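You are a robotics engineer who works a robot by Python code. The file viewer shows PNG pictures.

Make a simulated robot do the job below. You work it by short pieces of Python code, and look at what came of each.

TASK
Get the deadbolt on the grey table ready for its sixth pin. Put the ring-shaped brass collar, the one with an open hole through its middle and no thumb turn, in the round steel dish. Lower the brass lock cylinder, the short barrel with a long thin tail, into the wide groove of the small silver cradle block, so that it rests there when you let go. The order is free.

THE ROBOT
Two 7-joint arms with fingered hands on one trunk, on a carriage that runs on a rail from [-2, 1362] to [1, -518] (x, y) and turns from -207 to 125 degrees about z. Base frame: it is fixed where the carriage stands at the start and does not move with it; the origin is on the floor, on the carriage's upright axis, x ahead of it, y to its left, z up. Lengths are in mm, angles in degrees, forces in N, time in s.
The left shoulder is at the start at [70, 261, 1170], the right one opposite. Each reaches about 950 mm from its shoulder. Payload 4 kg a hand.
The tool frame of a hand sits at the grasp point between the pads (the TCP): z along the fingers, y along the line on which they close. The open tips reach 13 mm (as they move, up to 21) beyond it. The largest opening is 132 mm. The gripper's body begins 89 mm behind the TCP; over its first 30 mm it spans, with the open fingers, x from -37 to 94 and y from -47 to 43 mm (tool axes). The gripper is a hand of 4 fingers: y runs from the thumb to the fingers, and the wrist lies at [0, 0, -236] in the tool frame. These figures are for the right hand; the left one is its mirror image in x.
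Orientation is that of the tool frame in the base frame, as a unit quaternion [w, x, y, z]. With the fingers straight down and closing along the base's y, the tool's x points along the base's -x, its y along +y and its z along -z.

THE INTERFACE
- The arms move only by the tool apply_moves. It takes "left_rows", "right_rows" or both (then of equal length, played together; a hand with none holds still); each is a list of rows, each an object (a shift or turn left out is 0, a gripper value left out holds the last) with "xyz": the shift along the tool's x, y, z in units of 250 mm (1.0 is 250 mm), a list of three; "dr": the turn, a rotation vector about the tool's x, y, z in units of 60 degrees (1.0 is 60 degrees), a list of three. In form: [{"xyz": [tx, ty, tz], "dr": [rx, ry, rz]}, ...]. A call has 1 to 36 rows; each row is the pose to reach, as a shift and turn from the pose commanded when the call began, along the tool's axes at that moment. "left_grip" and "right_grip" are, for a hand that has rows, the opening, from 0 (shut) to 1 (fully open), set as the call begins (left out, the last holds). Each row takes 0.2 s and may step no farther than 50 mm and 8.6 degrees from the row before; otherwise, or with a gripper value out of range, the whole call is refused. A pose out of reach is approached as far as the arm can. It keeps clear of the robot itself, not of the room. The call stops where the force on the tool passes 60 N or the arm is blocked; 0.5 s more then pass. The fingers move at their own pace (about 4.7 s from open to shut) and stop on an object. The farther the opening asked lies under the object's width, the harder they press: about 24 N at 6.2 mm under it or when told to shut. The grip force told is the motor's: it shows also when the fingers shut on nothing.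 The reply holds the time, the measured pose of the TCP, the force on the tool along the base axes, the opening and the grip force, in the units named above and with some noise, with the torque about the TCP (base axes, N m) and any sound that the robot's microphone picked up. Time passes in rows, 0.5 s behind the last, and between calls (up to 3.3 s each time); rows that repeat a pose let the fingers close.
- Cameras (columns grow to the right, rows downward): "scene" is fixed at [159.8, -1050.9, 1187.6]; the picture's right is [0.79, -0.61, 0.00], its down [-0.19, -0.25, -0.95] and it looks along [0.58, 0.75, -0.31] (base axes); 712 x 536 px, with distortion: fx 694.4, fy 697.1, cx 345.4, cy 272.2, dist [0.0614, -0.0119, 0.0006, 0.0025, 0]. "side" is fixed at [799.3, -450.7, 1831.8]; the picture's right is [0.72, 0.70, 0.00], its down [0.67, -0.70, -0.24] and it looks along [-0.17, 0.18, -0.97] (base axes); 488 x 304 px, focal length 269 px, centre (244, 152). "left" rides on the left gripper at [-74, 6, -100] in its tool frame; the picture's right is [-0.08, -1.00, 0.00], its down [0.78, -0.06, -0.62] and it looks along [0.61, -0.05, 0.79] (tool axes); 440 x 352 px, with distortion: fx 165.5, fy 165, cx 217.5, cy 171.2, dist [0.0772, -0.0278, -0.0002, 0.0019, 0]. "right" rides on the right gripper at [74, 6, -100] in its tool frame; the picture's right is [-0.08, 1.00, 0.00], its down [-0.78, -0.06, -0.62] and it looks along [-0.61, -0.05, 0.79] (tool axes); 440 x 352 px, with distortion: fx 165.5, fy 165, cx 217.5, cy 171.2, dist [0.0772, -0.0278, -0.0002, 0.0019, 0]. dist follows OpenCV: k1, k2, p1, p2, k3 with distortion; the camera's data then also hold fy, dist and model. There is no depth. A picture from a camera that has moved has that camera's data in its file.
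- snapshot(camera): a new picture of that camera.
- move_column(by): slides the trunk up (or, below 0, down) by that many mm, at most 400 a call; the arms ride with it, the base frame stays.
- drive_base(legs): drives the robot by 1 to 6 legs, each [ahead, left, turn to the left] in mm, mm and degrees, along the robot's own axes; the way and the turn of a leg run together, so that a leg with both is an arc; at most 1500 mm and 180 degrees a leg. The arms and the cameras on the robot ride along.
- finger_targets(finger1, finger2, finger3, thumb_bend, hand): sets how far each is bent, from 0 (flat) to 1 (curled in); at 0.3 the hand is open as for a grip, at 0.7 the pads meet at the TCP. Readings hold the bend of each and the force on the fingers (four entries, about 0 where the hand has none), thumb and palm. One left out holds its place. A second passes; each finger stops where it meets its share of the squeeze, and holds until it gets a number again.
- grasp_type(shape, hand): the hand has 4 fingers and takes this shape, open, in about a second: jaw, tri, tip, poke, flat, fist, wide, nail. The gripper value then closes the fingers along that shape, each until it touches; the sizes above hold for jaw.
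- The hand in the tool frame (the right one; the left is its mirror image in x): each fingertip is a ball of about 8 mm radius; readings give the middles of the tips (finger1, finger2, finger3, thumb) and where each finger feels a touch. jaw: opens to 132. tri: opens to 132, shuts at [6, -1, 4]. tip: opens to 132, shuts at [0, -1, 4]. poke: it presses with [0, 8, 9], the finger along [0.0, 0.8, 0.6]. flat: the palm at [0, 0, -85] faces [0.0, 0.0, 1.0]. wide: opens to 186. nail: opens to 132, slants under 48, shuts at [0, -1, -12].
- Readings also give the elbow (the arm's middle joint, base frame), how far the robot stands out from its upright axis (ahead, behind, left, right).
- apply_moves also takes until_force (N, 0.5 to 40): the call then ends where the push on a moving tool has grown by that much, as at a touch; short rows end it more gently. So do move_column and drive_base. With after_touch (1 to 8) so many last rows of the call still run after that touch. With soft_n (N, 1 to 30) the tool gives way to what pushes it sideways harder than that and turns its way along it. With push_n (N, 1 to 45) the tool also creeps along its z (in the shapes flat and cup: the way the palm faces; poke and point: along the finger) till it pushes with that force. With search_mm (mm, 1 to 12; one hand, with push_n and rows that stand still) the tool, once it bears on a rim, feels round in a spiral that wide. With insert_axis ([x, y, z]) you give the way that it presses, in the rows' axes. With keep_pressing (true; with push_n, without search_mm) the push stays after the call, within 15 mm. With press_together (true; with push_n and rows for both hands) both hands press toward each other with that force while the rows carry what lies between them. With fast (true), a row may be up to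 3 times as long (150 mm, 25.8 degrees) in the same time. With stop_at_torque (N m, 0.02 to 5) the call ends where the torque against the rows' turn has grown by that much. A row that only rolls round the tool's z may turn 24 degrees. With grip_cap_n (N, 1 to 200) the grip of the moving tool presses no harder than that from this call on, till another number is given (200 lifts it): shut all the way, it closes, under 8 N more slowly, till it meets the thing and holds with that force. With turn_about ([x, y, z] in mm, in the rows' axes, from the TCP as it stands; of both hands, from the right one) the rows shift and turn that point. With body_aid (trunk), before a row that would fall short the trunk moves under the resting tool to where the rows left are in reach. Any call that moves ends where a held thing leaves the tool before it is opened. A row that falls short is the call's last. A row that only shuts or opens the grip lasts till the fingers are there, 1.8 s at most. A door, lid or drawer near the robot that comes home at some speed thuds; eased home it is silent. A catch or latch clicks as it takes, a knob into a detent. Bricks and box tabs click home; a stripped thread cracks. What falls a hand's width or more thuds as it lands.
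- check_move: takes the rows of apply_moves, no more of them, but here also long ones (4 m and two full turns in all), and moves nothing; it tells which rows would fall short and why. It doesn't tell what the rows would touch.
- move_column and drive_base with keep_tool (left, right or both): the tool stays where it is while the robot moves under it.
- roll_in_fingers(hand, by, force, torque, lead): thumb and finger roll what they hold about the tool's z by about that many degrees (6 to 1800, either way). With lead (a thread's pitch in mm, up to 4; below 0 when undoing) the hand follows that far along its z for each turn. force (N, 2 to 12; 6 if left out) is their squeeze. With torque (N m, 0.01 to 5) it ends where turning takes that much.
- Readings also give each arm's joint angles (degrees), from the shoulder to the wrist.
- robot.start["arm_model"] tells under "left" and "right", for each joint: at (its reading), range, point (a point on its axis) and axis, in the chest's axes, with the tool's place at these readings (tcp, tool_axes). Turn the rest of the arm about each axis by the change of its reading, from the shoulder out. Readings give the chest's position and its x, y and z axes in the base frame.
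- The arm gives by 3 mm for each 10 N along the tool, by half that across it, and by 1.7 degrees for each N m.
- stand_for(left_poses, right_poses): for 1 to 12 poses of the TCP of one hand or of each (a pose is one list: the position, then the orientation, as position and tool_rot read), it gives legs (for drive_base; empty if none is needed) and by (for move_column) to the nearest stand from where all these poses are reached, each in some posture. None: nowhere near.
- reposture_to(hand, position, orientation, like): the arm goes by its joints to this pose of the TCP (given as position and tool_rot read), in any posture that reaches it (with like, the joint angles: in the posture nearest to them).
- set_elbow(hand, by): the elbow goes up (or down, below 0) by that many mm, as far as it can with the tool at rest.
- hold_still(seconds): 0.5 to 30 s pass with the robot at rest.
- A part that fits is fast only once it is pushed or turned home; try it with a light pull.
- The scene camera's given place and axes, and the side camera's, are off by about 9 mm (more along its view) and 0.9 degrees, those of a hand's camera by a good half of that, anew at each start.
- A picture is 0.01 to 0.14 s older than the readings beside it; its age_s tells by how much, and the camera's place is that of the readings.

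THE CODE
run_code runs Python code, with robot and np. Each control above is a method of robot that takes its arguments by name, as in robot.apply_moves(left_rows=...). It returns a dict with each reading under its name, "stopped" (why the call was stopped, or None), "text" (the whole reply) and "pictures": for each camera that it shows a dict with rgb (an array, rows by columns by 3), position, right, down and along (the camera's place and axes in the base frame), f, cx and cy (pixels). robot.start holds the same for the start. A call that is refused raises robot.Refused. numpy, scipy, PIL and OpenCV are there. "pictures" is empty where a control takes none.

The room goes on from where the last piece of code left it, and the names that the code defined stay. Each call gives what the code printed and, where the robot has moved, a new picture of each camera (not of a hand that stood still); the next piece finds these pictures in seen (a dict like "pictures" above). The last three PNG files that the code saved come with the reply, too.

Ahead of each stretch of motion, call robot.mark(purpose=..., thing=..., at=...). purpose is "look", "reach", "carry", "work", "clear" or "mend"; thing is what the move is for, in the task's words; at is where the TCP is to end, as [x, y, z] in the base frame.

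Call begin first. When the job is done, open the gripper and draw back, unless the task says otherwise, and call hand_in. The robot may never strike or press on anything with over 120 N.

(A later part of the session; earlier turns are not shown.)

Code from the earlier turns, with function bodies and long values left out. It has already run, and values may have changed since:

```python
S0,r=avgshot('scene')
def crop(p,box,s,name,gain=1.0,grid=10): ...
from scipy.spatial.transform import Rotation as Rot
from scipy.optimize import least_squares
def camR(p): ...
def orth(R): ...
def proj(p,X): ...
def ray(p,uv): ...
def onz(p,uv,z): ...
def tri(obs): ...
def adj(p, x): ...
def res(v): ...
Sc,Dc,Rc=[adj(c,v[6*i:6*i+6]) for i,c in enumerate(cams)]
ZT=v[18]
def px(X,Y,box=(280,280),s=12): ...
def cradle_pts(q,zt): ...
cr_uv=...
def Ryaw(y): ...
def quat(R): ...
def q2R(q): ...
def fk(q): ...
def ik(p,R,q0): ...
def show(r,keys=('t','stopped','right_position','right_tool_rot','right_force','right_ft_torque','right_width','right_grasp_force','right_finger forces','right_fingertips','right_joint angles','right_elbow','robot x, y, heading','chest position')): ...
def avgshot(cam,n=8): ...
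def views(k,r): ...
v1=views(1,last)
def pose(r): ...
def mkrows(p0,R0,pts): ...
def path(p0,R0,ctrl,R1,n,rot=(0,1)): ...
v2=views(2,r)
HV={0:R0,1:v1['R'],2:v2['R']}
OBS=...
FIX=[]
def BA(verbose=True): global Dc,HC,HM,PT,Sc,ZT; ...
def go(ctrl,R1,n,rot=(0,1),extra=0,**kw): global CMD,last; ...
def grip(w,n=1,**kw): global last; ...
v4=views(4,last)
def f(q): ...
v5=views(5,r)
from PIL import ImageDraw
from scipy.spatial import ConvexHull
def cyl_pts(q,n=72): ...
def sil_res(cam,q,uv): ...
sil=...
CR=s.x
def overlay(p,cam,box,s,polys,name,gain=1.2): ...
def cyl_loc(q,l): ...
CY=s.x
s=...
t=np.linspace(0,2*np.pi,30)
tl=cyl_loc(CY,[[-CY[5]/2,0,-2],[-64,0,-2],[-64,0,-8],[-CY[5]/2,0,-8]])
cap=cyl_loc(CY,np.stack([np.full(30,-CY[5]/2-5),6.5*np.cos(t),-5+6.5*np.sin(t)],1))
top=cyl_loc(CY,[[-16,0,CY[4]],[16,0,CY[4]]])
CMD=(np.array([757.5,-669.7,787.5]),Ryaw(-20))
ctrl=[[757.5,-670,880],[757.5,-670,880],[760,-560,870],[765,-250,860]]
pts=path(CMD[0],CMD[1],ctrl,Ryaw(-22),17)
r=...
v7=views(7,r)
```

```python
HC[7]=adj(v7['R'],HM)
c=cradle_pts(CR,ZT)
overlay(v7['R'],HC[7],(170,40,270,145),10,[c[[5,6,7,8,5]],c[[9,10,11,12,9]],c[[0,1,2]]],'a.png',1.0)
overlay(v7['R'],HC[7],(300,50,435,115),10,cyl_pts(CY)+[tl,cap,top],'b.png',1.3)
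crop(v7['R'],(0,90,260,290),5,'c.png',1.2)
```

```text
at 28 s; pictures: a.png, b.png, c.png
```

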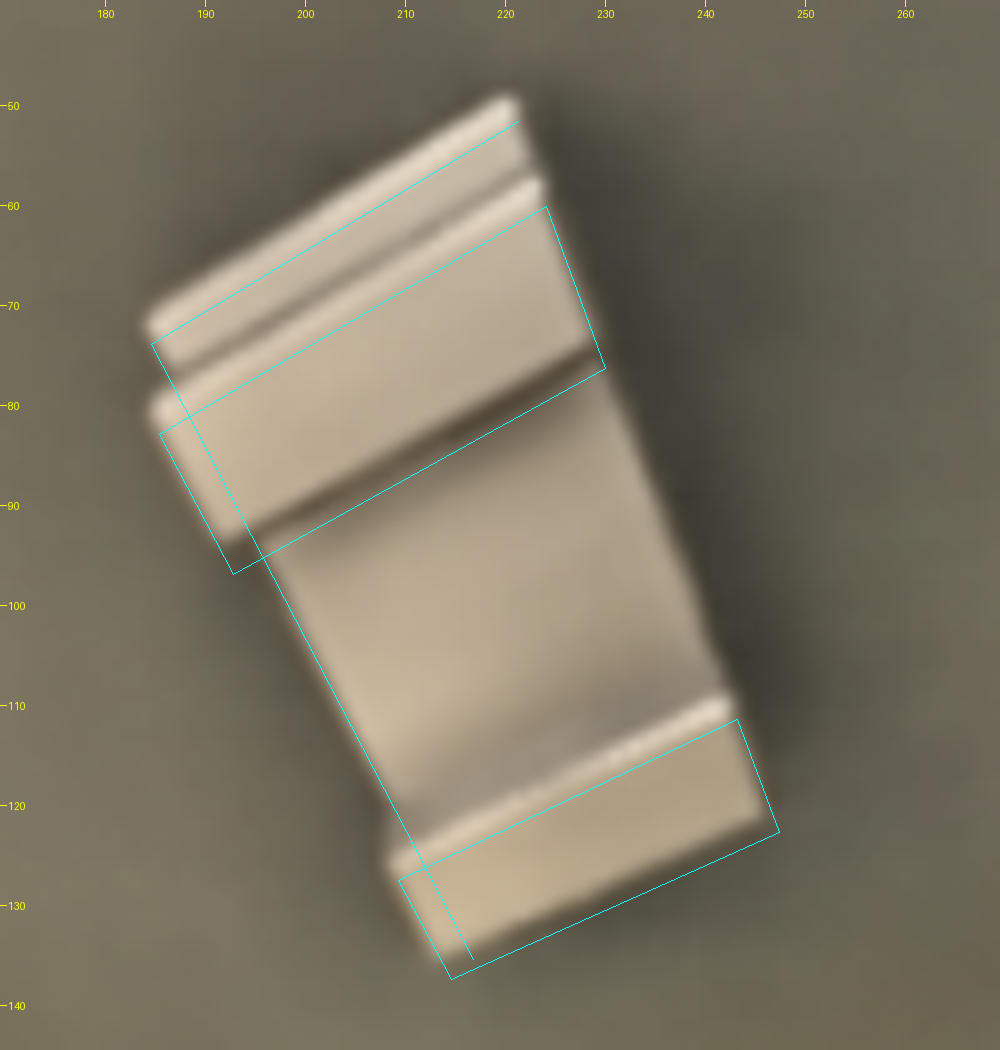

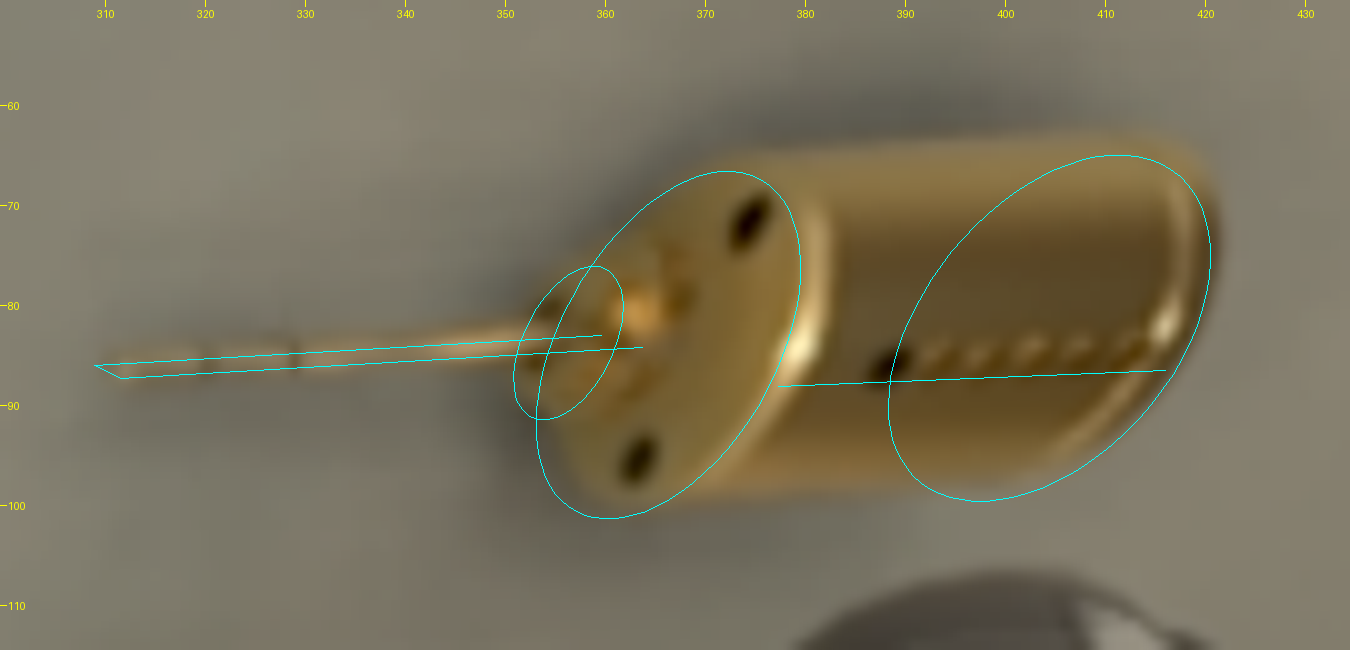

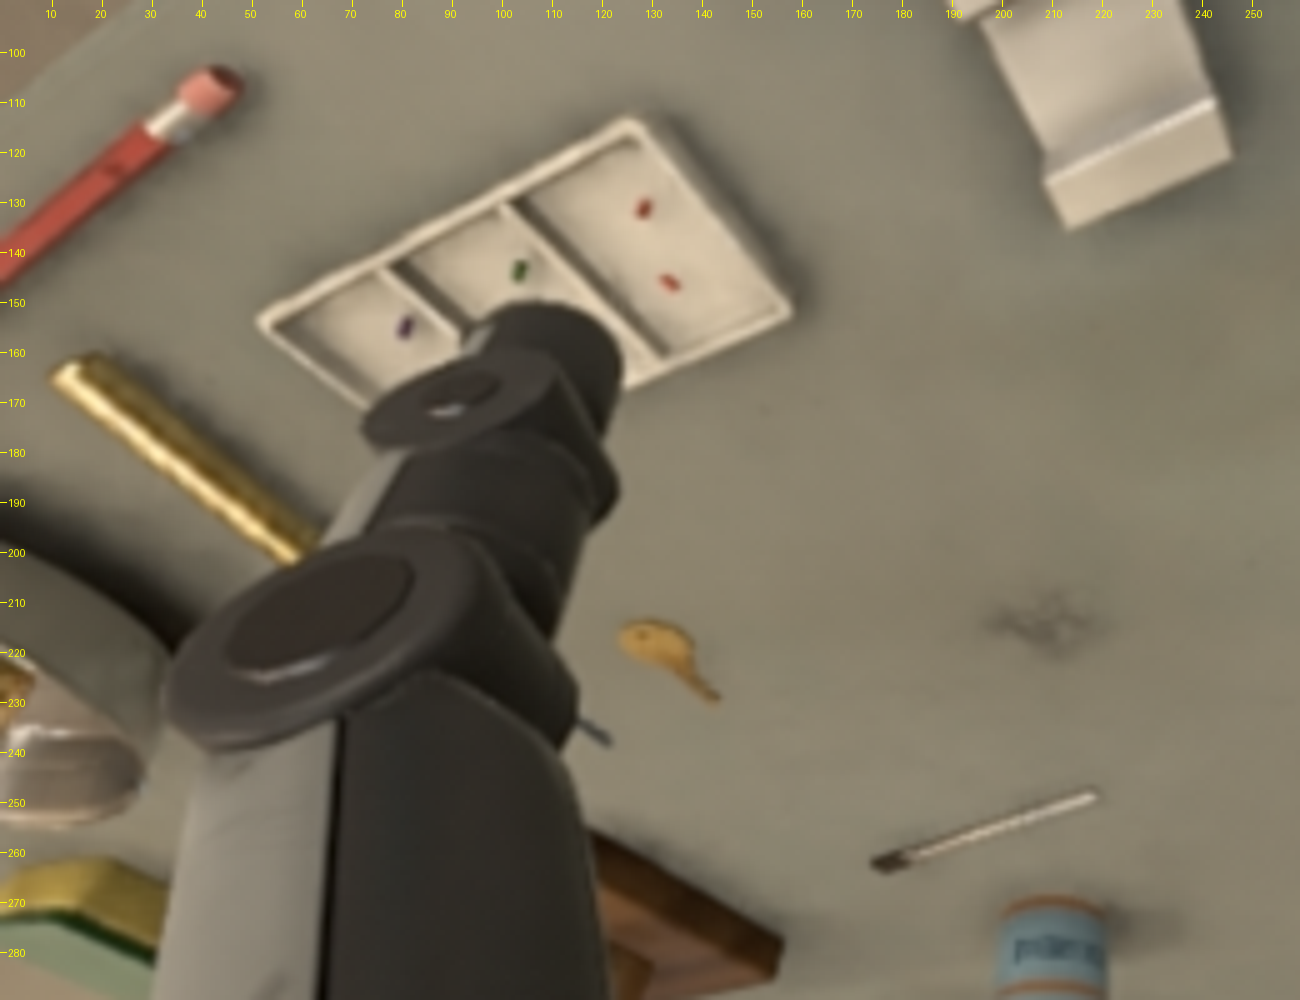

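```python
HV[7]=v7['R']; HV[5]=v5['R']
b7=lambda X,Y:px(X,Y,(0,90),5); a7=lambda X,Y:px(X,Y,(170,40),10); c7=lambda X,Y:px(X,Y,(300,50),10); s4=lambda X,Y:px(X,Y,(340,300),4)
OBS+=[(7,'pend',b7(226,78),1.2),(7,'gh',b7(657,642),0.6),(7,'gt',b7(720,700),0.6),(7,'bt',b7(613,744),0.6),(7,'brw',b7(1098,796),0.6),(7,'brb',b7(871,866),0.6),(7,'stain',b7(1043,626),1.0),(7,'wood',b7(784,938),0.1+5)]
OBS=[o for o in OBS if not(o[0]==7 and o[1]=='wood')]
for n,u,w in [('pr1',s4(114,261),b7(644,208)),('pr2',s4(170,256),b7(670,283)),('pg1',s4(188,301),b7(520,270)),('pp1',s4(266,344),b7(405,327))]:
    OBS+=[('S',n,u,0.3),(7,n,w,0.3)]
OBS+=[('S','h1',px(360,485,(285,282),24),0.3),(7,'h1',c7(749,222),0.3),('S','h2',px(628,458,(285,282),24),0.3),(7,'h2',c7(639,460),0.3)]
OBS+=[(7,'p6',c7(890,368),0.4),(2,'p6',px(645,580,(10,70),10),0.4),(1,'p6',px(386,596,(35,90),14),0.5)]
cr7={0:a7(514,91),1:a7(141,320),5:a7(541,174),6:a7(594,339),7:a7(220,548),8:a7(148,404),9:a7(732,692),10:a7(767,816),11:a7(436,964),12:a7(385,860)}
for i,u in cr7.items(): OBS+=[(7,'c%d'%i,u,0.6),('S','c%d'%i,tuple(cr_uv[i]),0.6)]
pp,RR=pose(v5['r'])
for t,u in [([22.8,28.4,4.4],px(397,632,(460,280),5))]: print(proj(Sc,pp+RR@t),u); FIX.append(('S',pp+RR@t,u,1.0))
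pp,RR=pose(v4['r'])
for t,u in [([23,27,4.6],px(232,432,(200,240),9))]: print(proj(Sc,pp+RR@t),u); FIX.append(('S',pp+RR@t,u,0.8))
BA()
print(PT['dish'],PT['h1'],PT['h2'],PT['p6'])
HC[4]=adj(v4['R'],HM)
sil[7]=[c7(*a) for a in [(545,420),(580,490),(700,500),(900,487),(1050,465),(1160,380),(1220,250),(1195,155),(1100,133),(900,143),(740,152),(660,185)]]
s=least_squares(lambda q:np.concatenate([sil_res(HC[k],q,u)*(0.5 if k==4 else 1) for k,u in sil.items()]),CY,loss='soft_l1',bounds=([795,-99,770,60,12,28],[810,-85,785,72,16,37])); CY=s.x
print(CY.round(1),s.fun.round(1))
s=least_squares(lambda q:np.r_[(proj(Sc,cradle_pts(q,ZT))-cr_uv).ravel(),(proj(HC[7],cradle_pts(q,ZT)[list(cr7)])-list(cr7.values())).ravel()],CR); CR=s.x; print(CR.round(1).tolist(),np.abs(s.fun).max())
```

```text
[[539.31240122 405.54604692]] (538.9, 405.9)
[[225.86177566 288.69580415]] (225.27777777777777, 287.5)
[[-1.22 -6.13  2.38  0.6  -0.02 -0.13]
 [-1.66  1.33  3.23 -0.32 -0.21 -0.06]
 [ 2.2   2.93  9.31 -0.03  0.26 -0.59]] ZT 762.6 1.1 cost 24.68262110241714
[ 759.66550707 -667.43323474  774.31400407] [ 789.32935264 -104.27873238  779.69600627] [ 807.40256977 -111.78795657  779.89397524] [ 801.65990602 -100.22669342  791.37811706]
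[804.9 -92.3 776.2  67.1  14.3  33.4] [ 1.1  0.8  0.7  0.3  0.1  0.3  0.1 -0.1 -0.2  0.1  0.3  0.2  0.3 -0.7
 -0.2 -0.3 -0.3 -0.8  0.8 -0.2 -0.3  0.4  0.1 -0.3  0.   0.2  0.2  0.
  0.4  0.3 -0.2  0.2  0.2 -0.1 -0.2 -0.2 -0.5 -0.9  0.6  0.2 -0.   0.4
  0.   0.  -0.1 -0.6 -0.8 -0.4  0.1  0.2  0.2  0.2  0.2]
[749.3, -237.5, 0.0, 34.4, 19.2, 11.0, 16.6, 29.3, 19.1, 25.7] 0.9371560142241151
at 28 s; pictures: none, as the robot has not moved
```

```python
robot.mark(purpose='reach',thing='brass lock cylinder',at=[804.9,-92.3,790])
r=go([[785,-130,862],[804.5,-93,860],[804.5,-93,812]],Ryaw(-22.9),13,right_grip=54/132)
v8=views(8,r)
HC[8]=adj(v8['R'],HM)
pp,RR=pose(r); tips=[(pp+RR@np.array(t))[None] for t in r['right_fingertips']]
def deco(q): 
    return cyl_pts(q)+[cyl_loc(q,[[-q[5]/2,0,-2],[-64,0,-2],[-64,0,-8],[-q[5]/2,0,-8]]),cyl_loc(q,[[-16,0,q[4]],[16,0,q[4]]])]
overlay(v8['R'],HC[8],(120,90,300,200),7,deco(CY)+tips,'a.png',1.2)
overlay(v8['S'],Sc,(270,245,340,325),12,deco(CY)+tips,'b.png',1.6)
```

```text
t : 31.3
stopped : None
right_position : [805.0, -92.2, 812.3]
right_tool_rot : [-0.001, 0.197, 0.98, -0.002]
right_force : [0.3, 0.1, 0.2]
right_ft_torque : [-0.02, -0.02, -0.04]
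right_width : 54.8
right_grasp_force : 0.0
right_finger forces : [0.1, 0.1, 0.0, 0.1, 0.0, 0.1]
right_fingertips : [[23.2, 102.7, -10.9], [-0.3, 35.5, 4.9], [-23.0, 101.7, -12.1], [-0.5, -37.1, 3.8]]
at 31 s; pictures: scene, right, side, a.png, b.png
```

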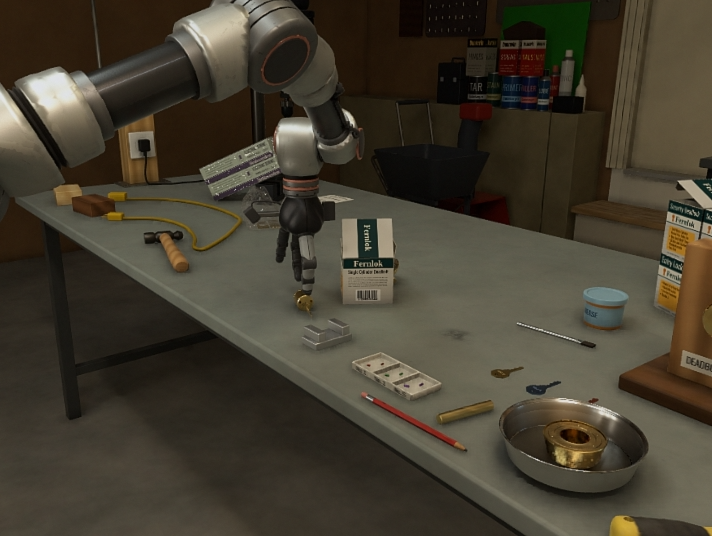

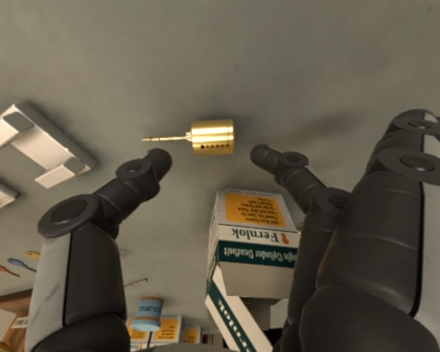

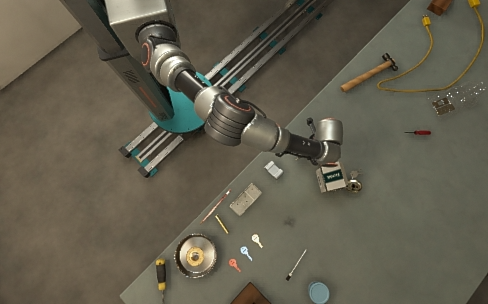

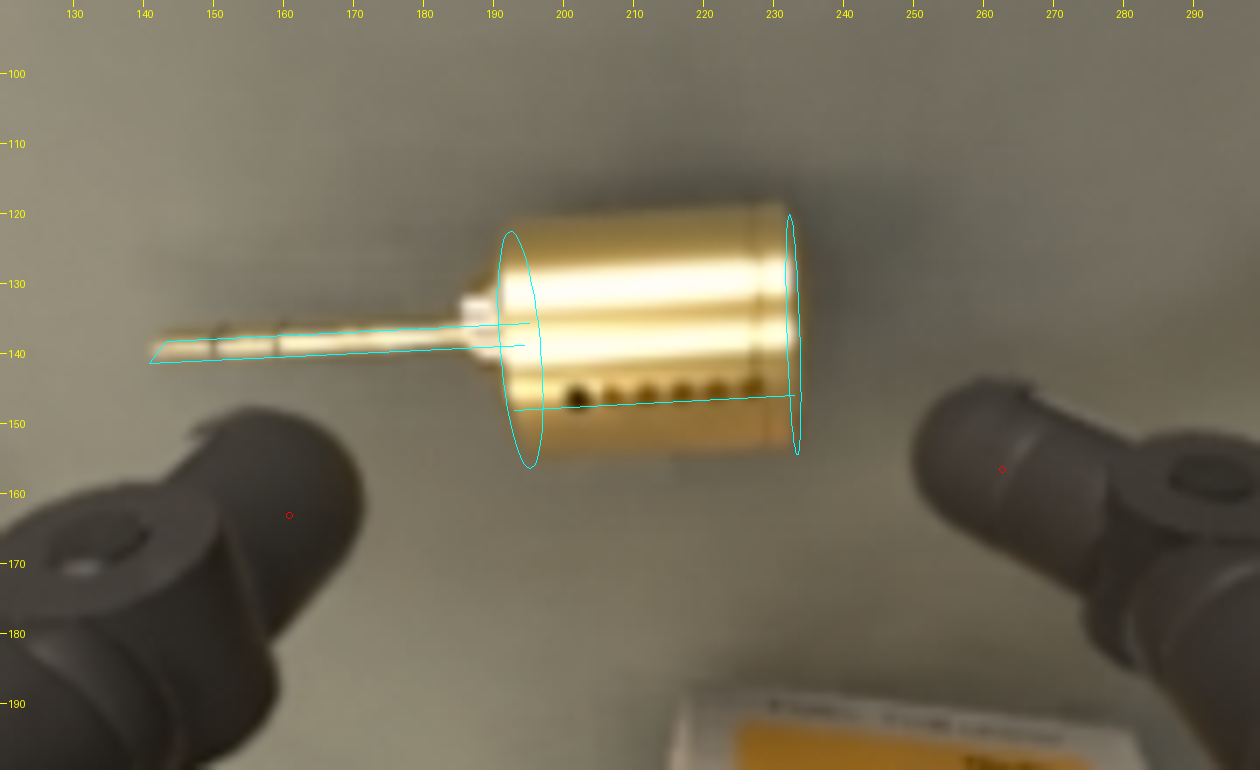

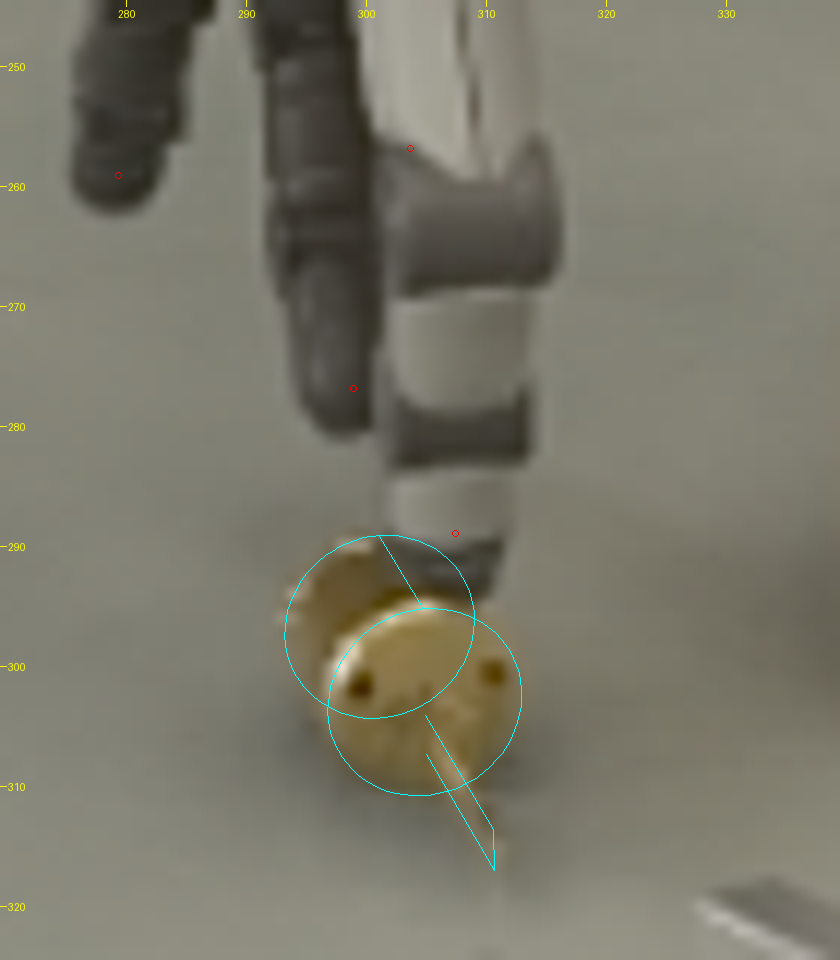

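```python
robot.mark(purpose='reach',thing='brass lock cylinder',at=[804.9,-92.3,789.5])
r=go([[804.6,-92.8,789.3]],Ryaw(-22.9),4)
v9=views(9,r)
HC[9]=adj(v9['R'],HM)
pp,RR=pose(r); tips=[(pp+RR@np.array(t))[None] for t in r['right_fingertips']]
print(r.get('right_touch'))
overlay(v9['R'],HC[9],(120,100,300,210),7,deco(CY)+tips,'a.png',1.2)
overlay(v9['S'],Sc,(275,265,335,325),16,deco(CY)+tips,'b.png',1.6)
```

```text
t : 32.4
stopped : None
right_position : [804.9, -91.9, 789.2]
right_tool_rot : [-0.002, 0.197, 0.98, -0.001]
right_force : [-0.7, -0.1, -0.4]
right_ft_torque : [0.0, 0.0, 0.02]
right_width : 54.8
right_grasp_force : 0.0
right_finger forces : [0.1, 0.0, 0.1, 0.0, 0.0, 0.1]
right_fingertips : [[23.2, 102.7, -10.9], [-0.3, 35.5, 4.9], [-23.0, 101.7, -12.1], [-0.5, -37.1, 3.8]]
None
at 32 s; pictures: scene, right, side, a.png, b.png
```

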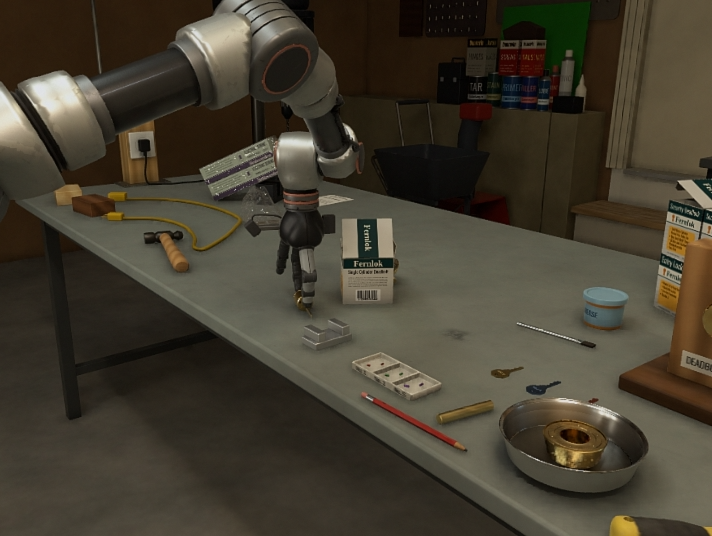

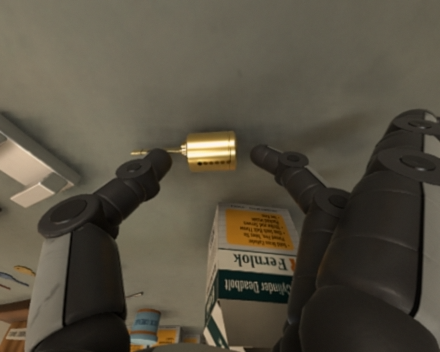

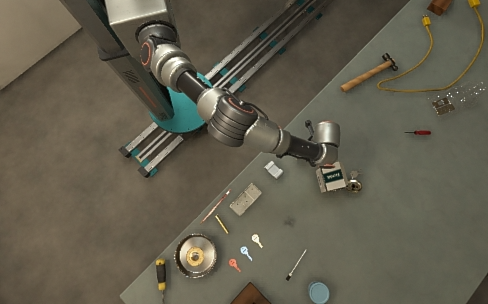

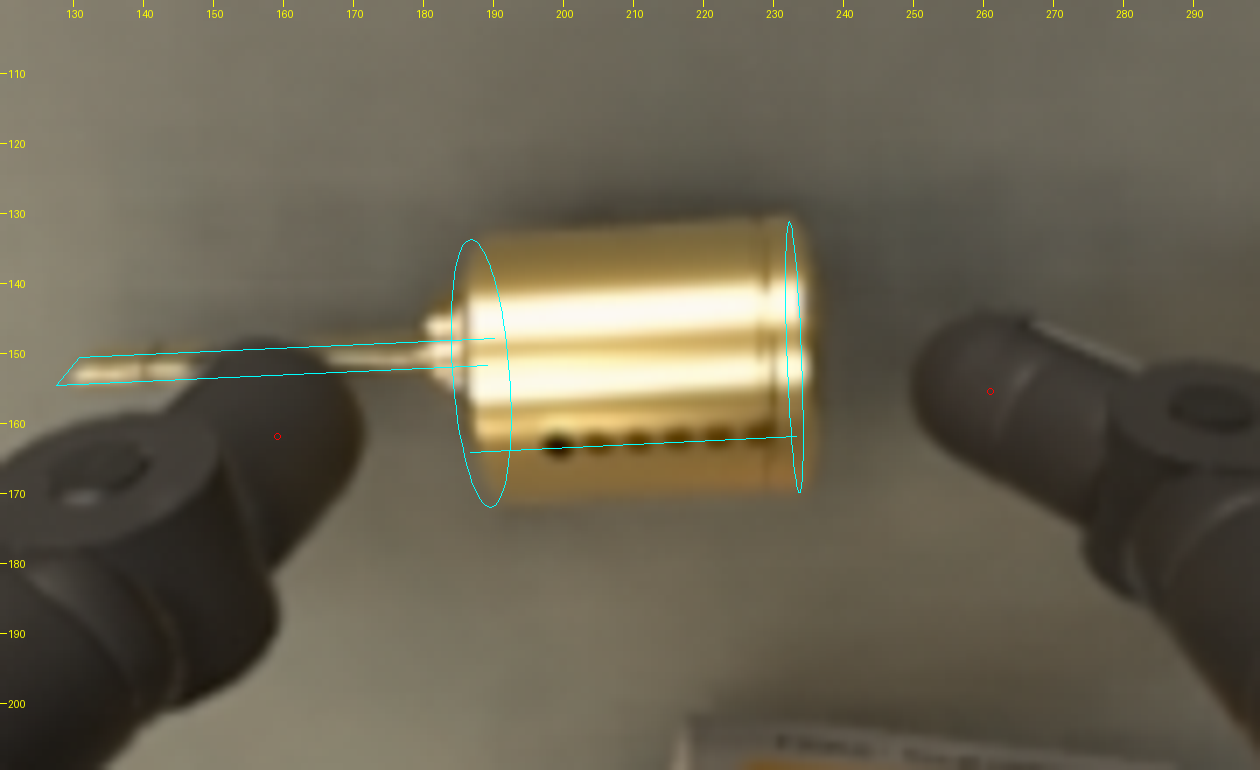

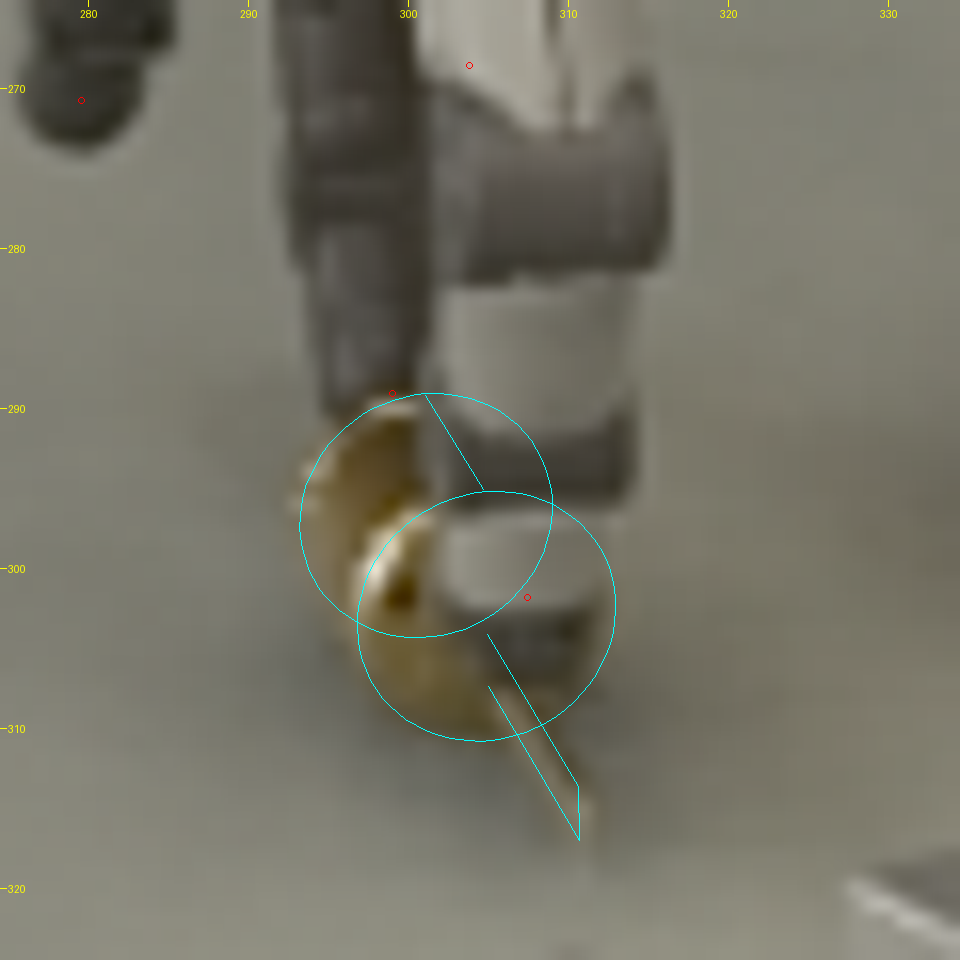

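```python
r=grip(20,1,grip_cap_n=14)
v10=views(10,r)
HC[10]=adj(v10['R'],HM)
pp,RR=pose(r); tips=[(pp+RR@np.array(t))[None] for t in r['right_fingertips']]
overlay(v10['R'],HC[10],(120,100,300,210),7,deco(CY)+tips,'a.png',1.2)
overlay(v10['S'],Sc,(275,265,335,325),16,deco(CY)+tips,'b.png',1.6)
```

```text
t: 34.4
right_position: [804.4, -91.6, 789.4]
right_tool_rot: [-0.001, 0.197, 0.98, -0.001]
right_force: [-0.1, -0.2, -0.4]
right_mean force: [-0.02, 0.11, -0.05]
right_ft_torque: [0.0, -0.02, -0.01]
right_width: 30.5
right_grasp_force: 14.3
right_shape: tip
right_bend: [0.25, 0.62, 0.25, 0.61]
right_finger forces: [0.0, 12.2, 0.1, 0.1, 12.2, 0.0]
right_fingertips: [[22.9, 79.4, 3.0], [-0.7, 22.7, 4.9], [-22.4, 79.0, 4.0], [0.0, -23.9, 3.5]]
right_touch: [-, [0.3, 16.7, 5.0], -, [-0.9, -16.7, 3.6]]
right_joint angles: [-40.9, 122.0, -5.8, 73.4, -44.3, 55.3, 152.2]
right_elbow: [613.4, -303.8, 1199.3]
right joints allow a turn about the tool's z of: [50.0, -330.0]
trunk travel left (down, up): [-547.0, 393.0]
robot x, y, heading: [-1.0, -207.8, 60.3]
stands out: [1607.0, 510.0, 989.0, 752.0]
chest position: [0.3, -208.4, 1070.1]
chest axes: [[0.4949, 0.8689, -0.0001], [-0.8689, 0.4949, 0.0001], [0.0001, 0.0001, 1.0]]
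at 34 s; pictures: scene, right, side, a.png, b.png
```

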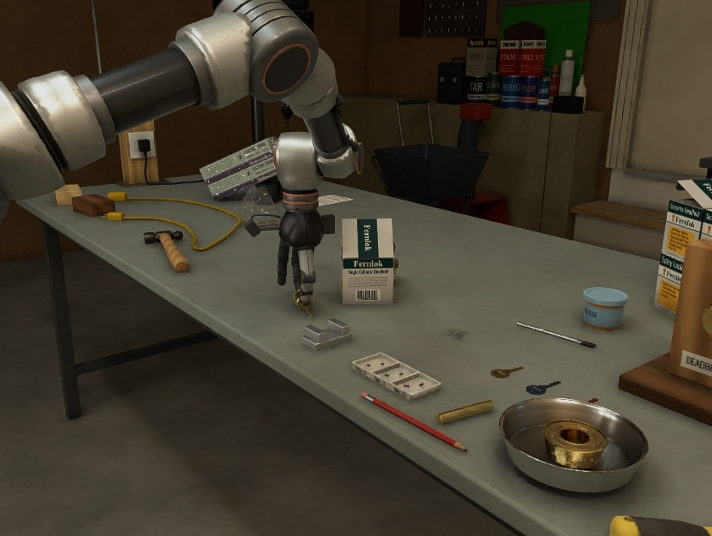

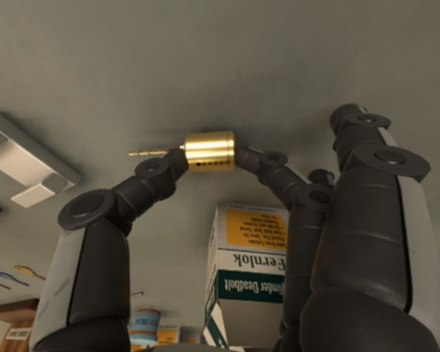

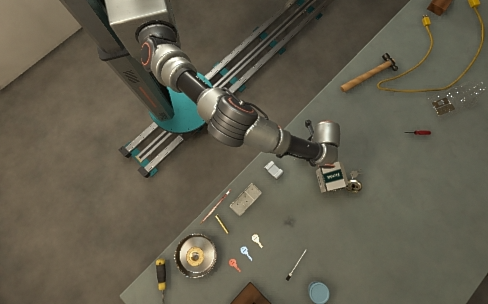

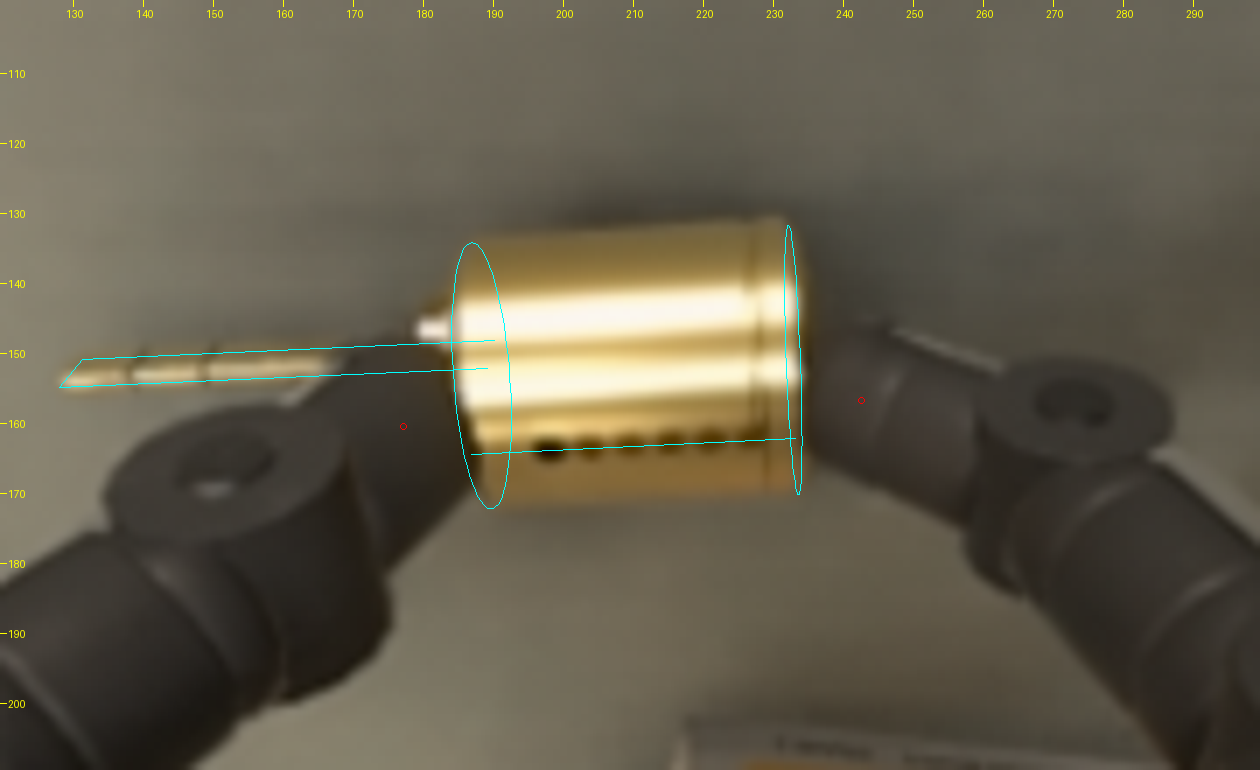

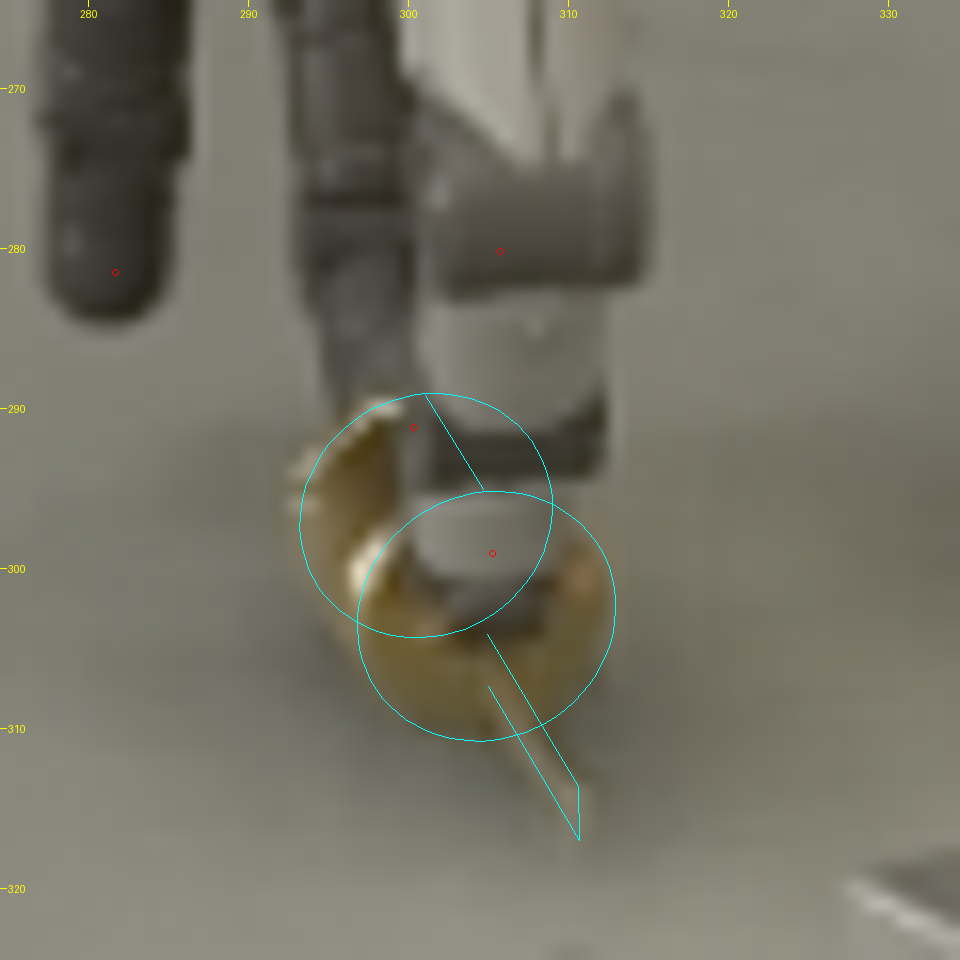

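```python
robot.mark(purpose='carry',thing='brass lock cylinder',at=[749.3,-237,800])
ctrl=[[804.6,-92.8,835],[795,-110,835],[749.3,-237,845],[749.3,-237,821]]
pts=path(np.array(CMD[0]),CMD[1],ctrl,Ryaw(0),13); print(np.array([p for p,_ in pts]).round().tolist())
r=go(ctrl,Ryaw(0),13,rot=(0.12,0.92)); print(r.get('right_touch'))
v11=views(11,r)
HC[11]=adj(v11['R'],HM)
pp,RR=pose(r); tips=[(pp+RR@np.array(t))[None] for t in r['right_fingertips']]
c=cradle_pts(CR,ZT); crl=[c[[5,6,7,8,5]],c[[9,10,11,12,9]],c[[0,1,2]]]
q=np.r_[pp+RR@[0,-0.3,13],90,CY[4:6]]
overlay(v11['R'],HC[11],(120,80,300,210),7,deco(q)+tips+crl,'a.png',1.2)
overlay(v11['S'],Sc,(290,280,365,355),13,deco(q)+tips+crl,'b.png',1.6)
```

```text
[[805.0, -93.0, 795.0], [804.0, -94.0, 805.0], [801.0, -100.0, 817.0], [796.0, -112.0, 826.0], [790.0, -128.0, 831.0], [783.0, -146.0, 834.0], [776.0, -164.0, 835.0], [770.0, -182.0, 836.0], [763.0, -199.0, 835.0], [758.0, -214.0, 833.0], [753.0, -226.0, 830.0], [750.0, -234.0, 826.0], [749.0, -237.0, 821.0]]
t : 37.5
stopped : None
right_position : [749.4, -237.0, 821.9]
right_tool_rot : [-0.002, -0.002, 1.0, -0.001]
right_force : [-0.6, -0.2, -2.7]
right_ft_torque : [-0.02, 0.05, 0.0]
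right_width : 30.5
right_grasp_force : 13.6
right_finger forces : [0.1, 12.2, 0.0, 0.1, 12.1, 0.0]
right_fingertips : [[22.9, 79.4, 3.0], [-0.7, 22.7, 4.9], [-22.4, 79.0, 4.0], [0.0, -23.9, 3.5]]
[None, [0.2, 16.3, 5.2], None, [0.4, -16.7, 3.1]]
at 37 s; pictures: scene, right, side, a.png, b.png
```

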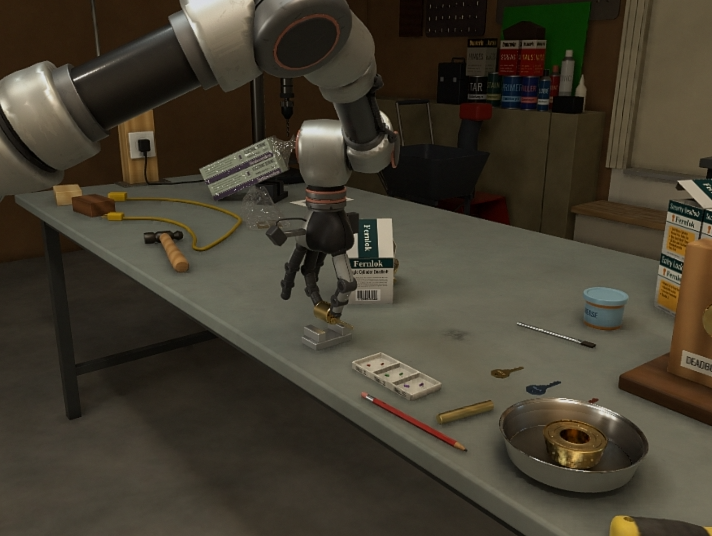

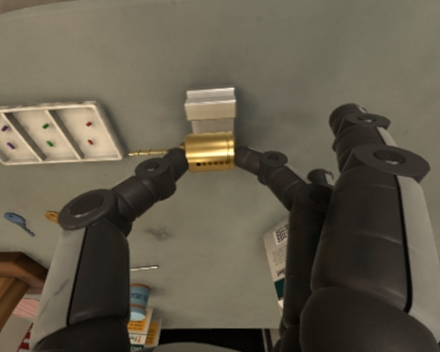

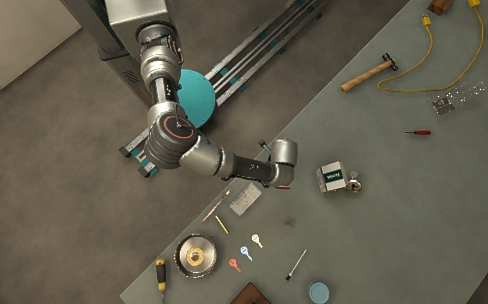

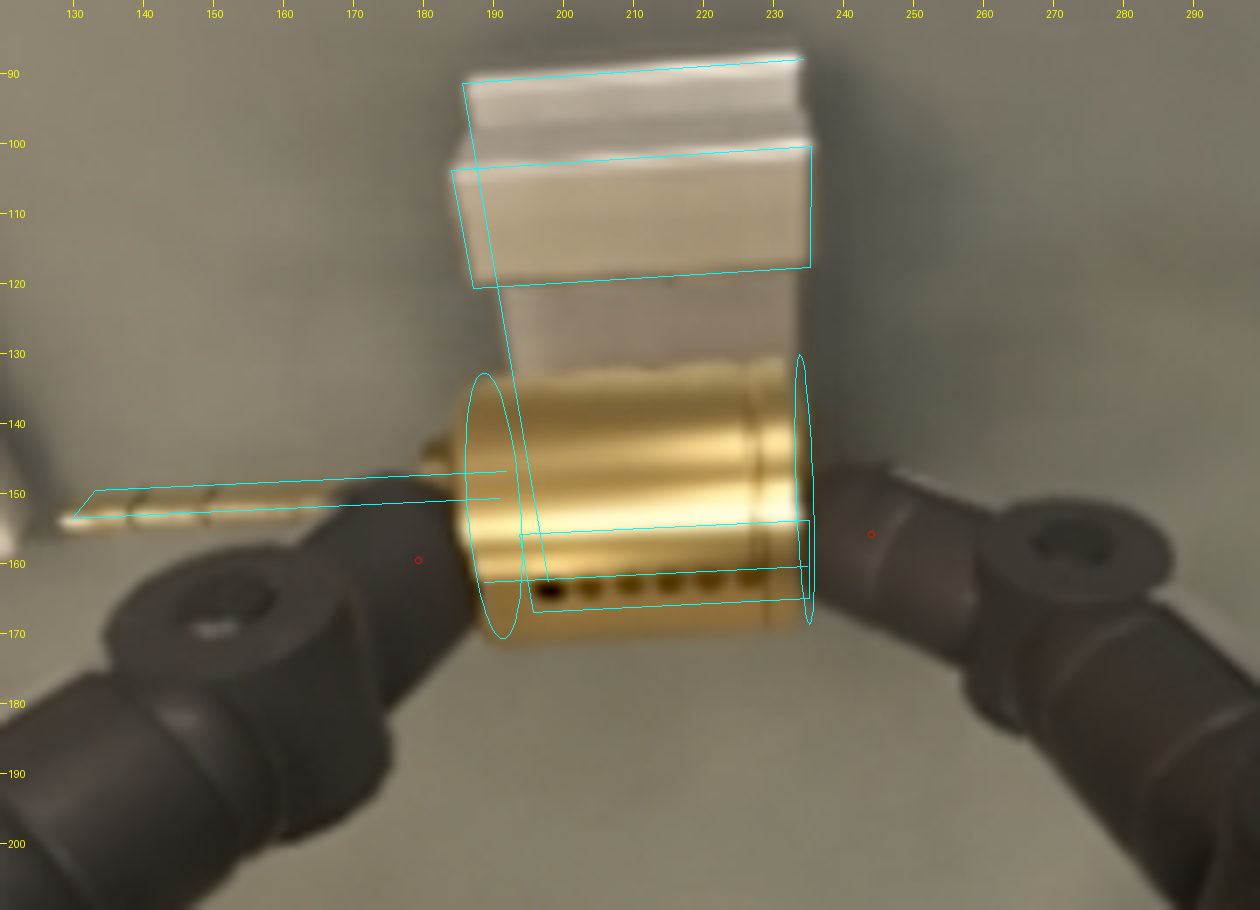

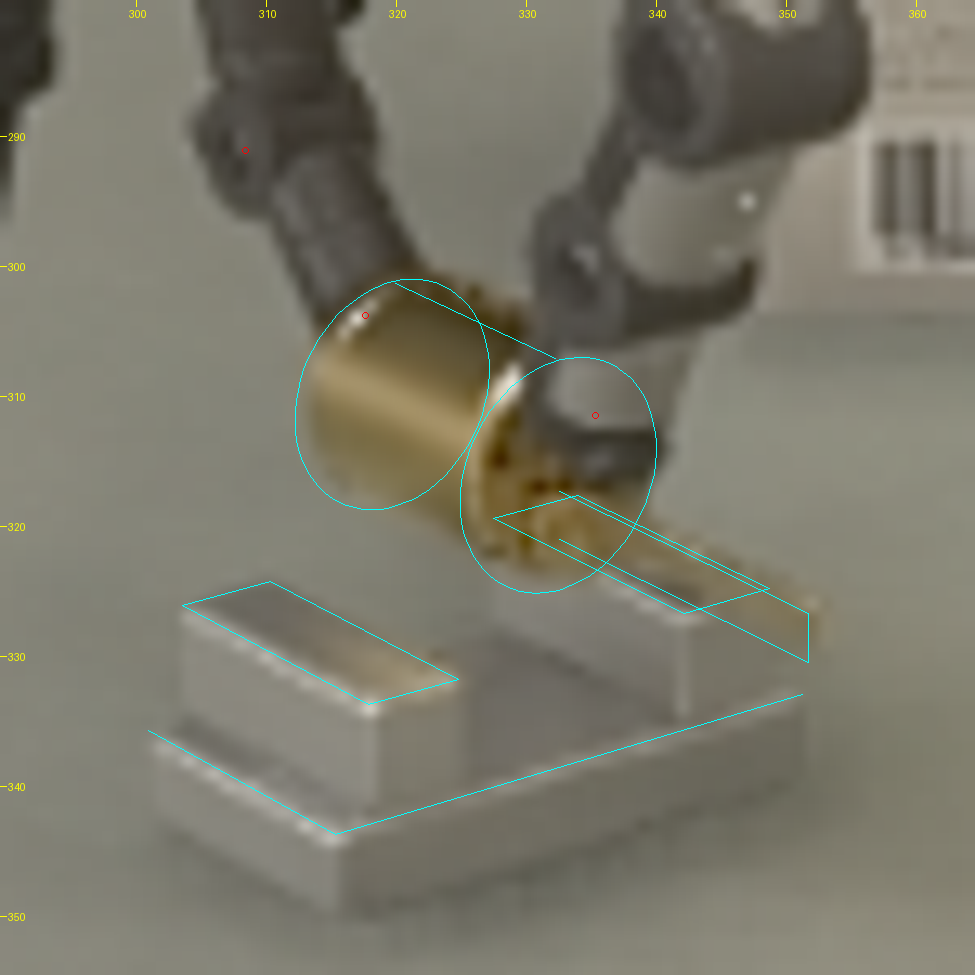

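```python
robot.mark(purpose='carry',thing='brass lock cylinder',at=[748.6,-236.5,800])
r=go([[748.5,-236.5,812],[748.5,-236.5,805],[748.5,-236.5,797]],Ryaw(0),9,until_force=2.5); print(r.get('right_touch'))
v12=views(12,r)
HC[12]=adj(v12['R'],HM)
pp,RR=pose(r); tips=[(pp+RR@np.array(t))[None] for t in r['right_fingertips']]
qg=np.r_[CR[0],CR[1],ZT+CR[5]+CY[4],90,CY[4:6]]
overlay(v12['R'],HC[12],(120,80,300,210),7,deco(qg)+tips+crl,'a.png',1.2)
overlay(v12['S'],Sc,(290,280,365,355),13,deco(qg),'b.png',1.6)
```

```text
t : 39.9
stopped : stopped in row 9 (right hand): the force on the tool changed by as much as was asked; the commanded pose now lies on the row's line, as far along as the tool got
right_position : [747.8, -237.4, 800.8]
right_tool_rot : [-0.001, -0.001, 1.0, -0.001]
right_force : [-0.7, 0.0, 1.5]
right_ft_torque : [0.05, 0.01, -0.01]
right_width : 30.5
right_grasp_force : 14.0
right_finger forces : [0.0, 12.2, 0.0, 0.0, 12.3, 0.0]
right_fingertips : [[22.9, 79.4, 3.0], [-0.7, 22.7, 4.9], [-22.4, 79.0, 4.0], [0.0, -23.9, 3.5]]
[None, [0.4, 17.0, 4.7], None, [0.3, -17.1, 2.3]]
at 40 s; pictures: scene, right, side, a.png, b.png
```

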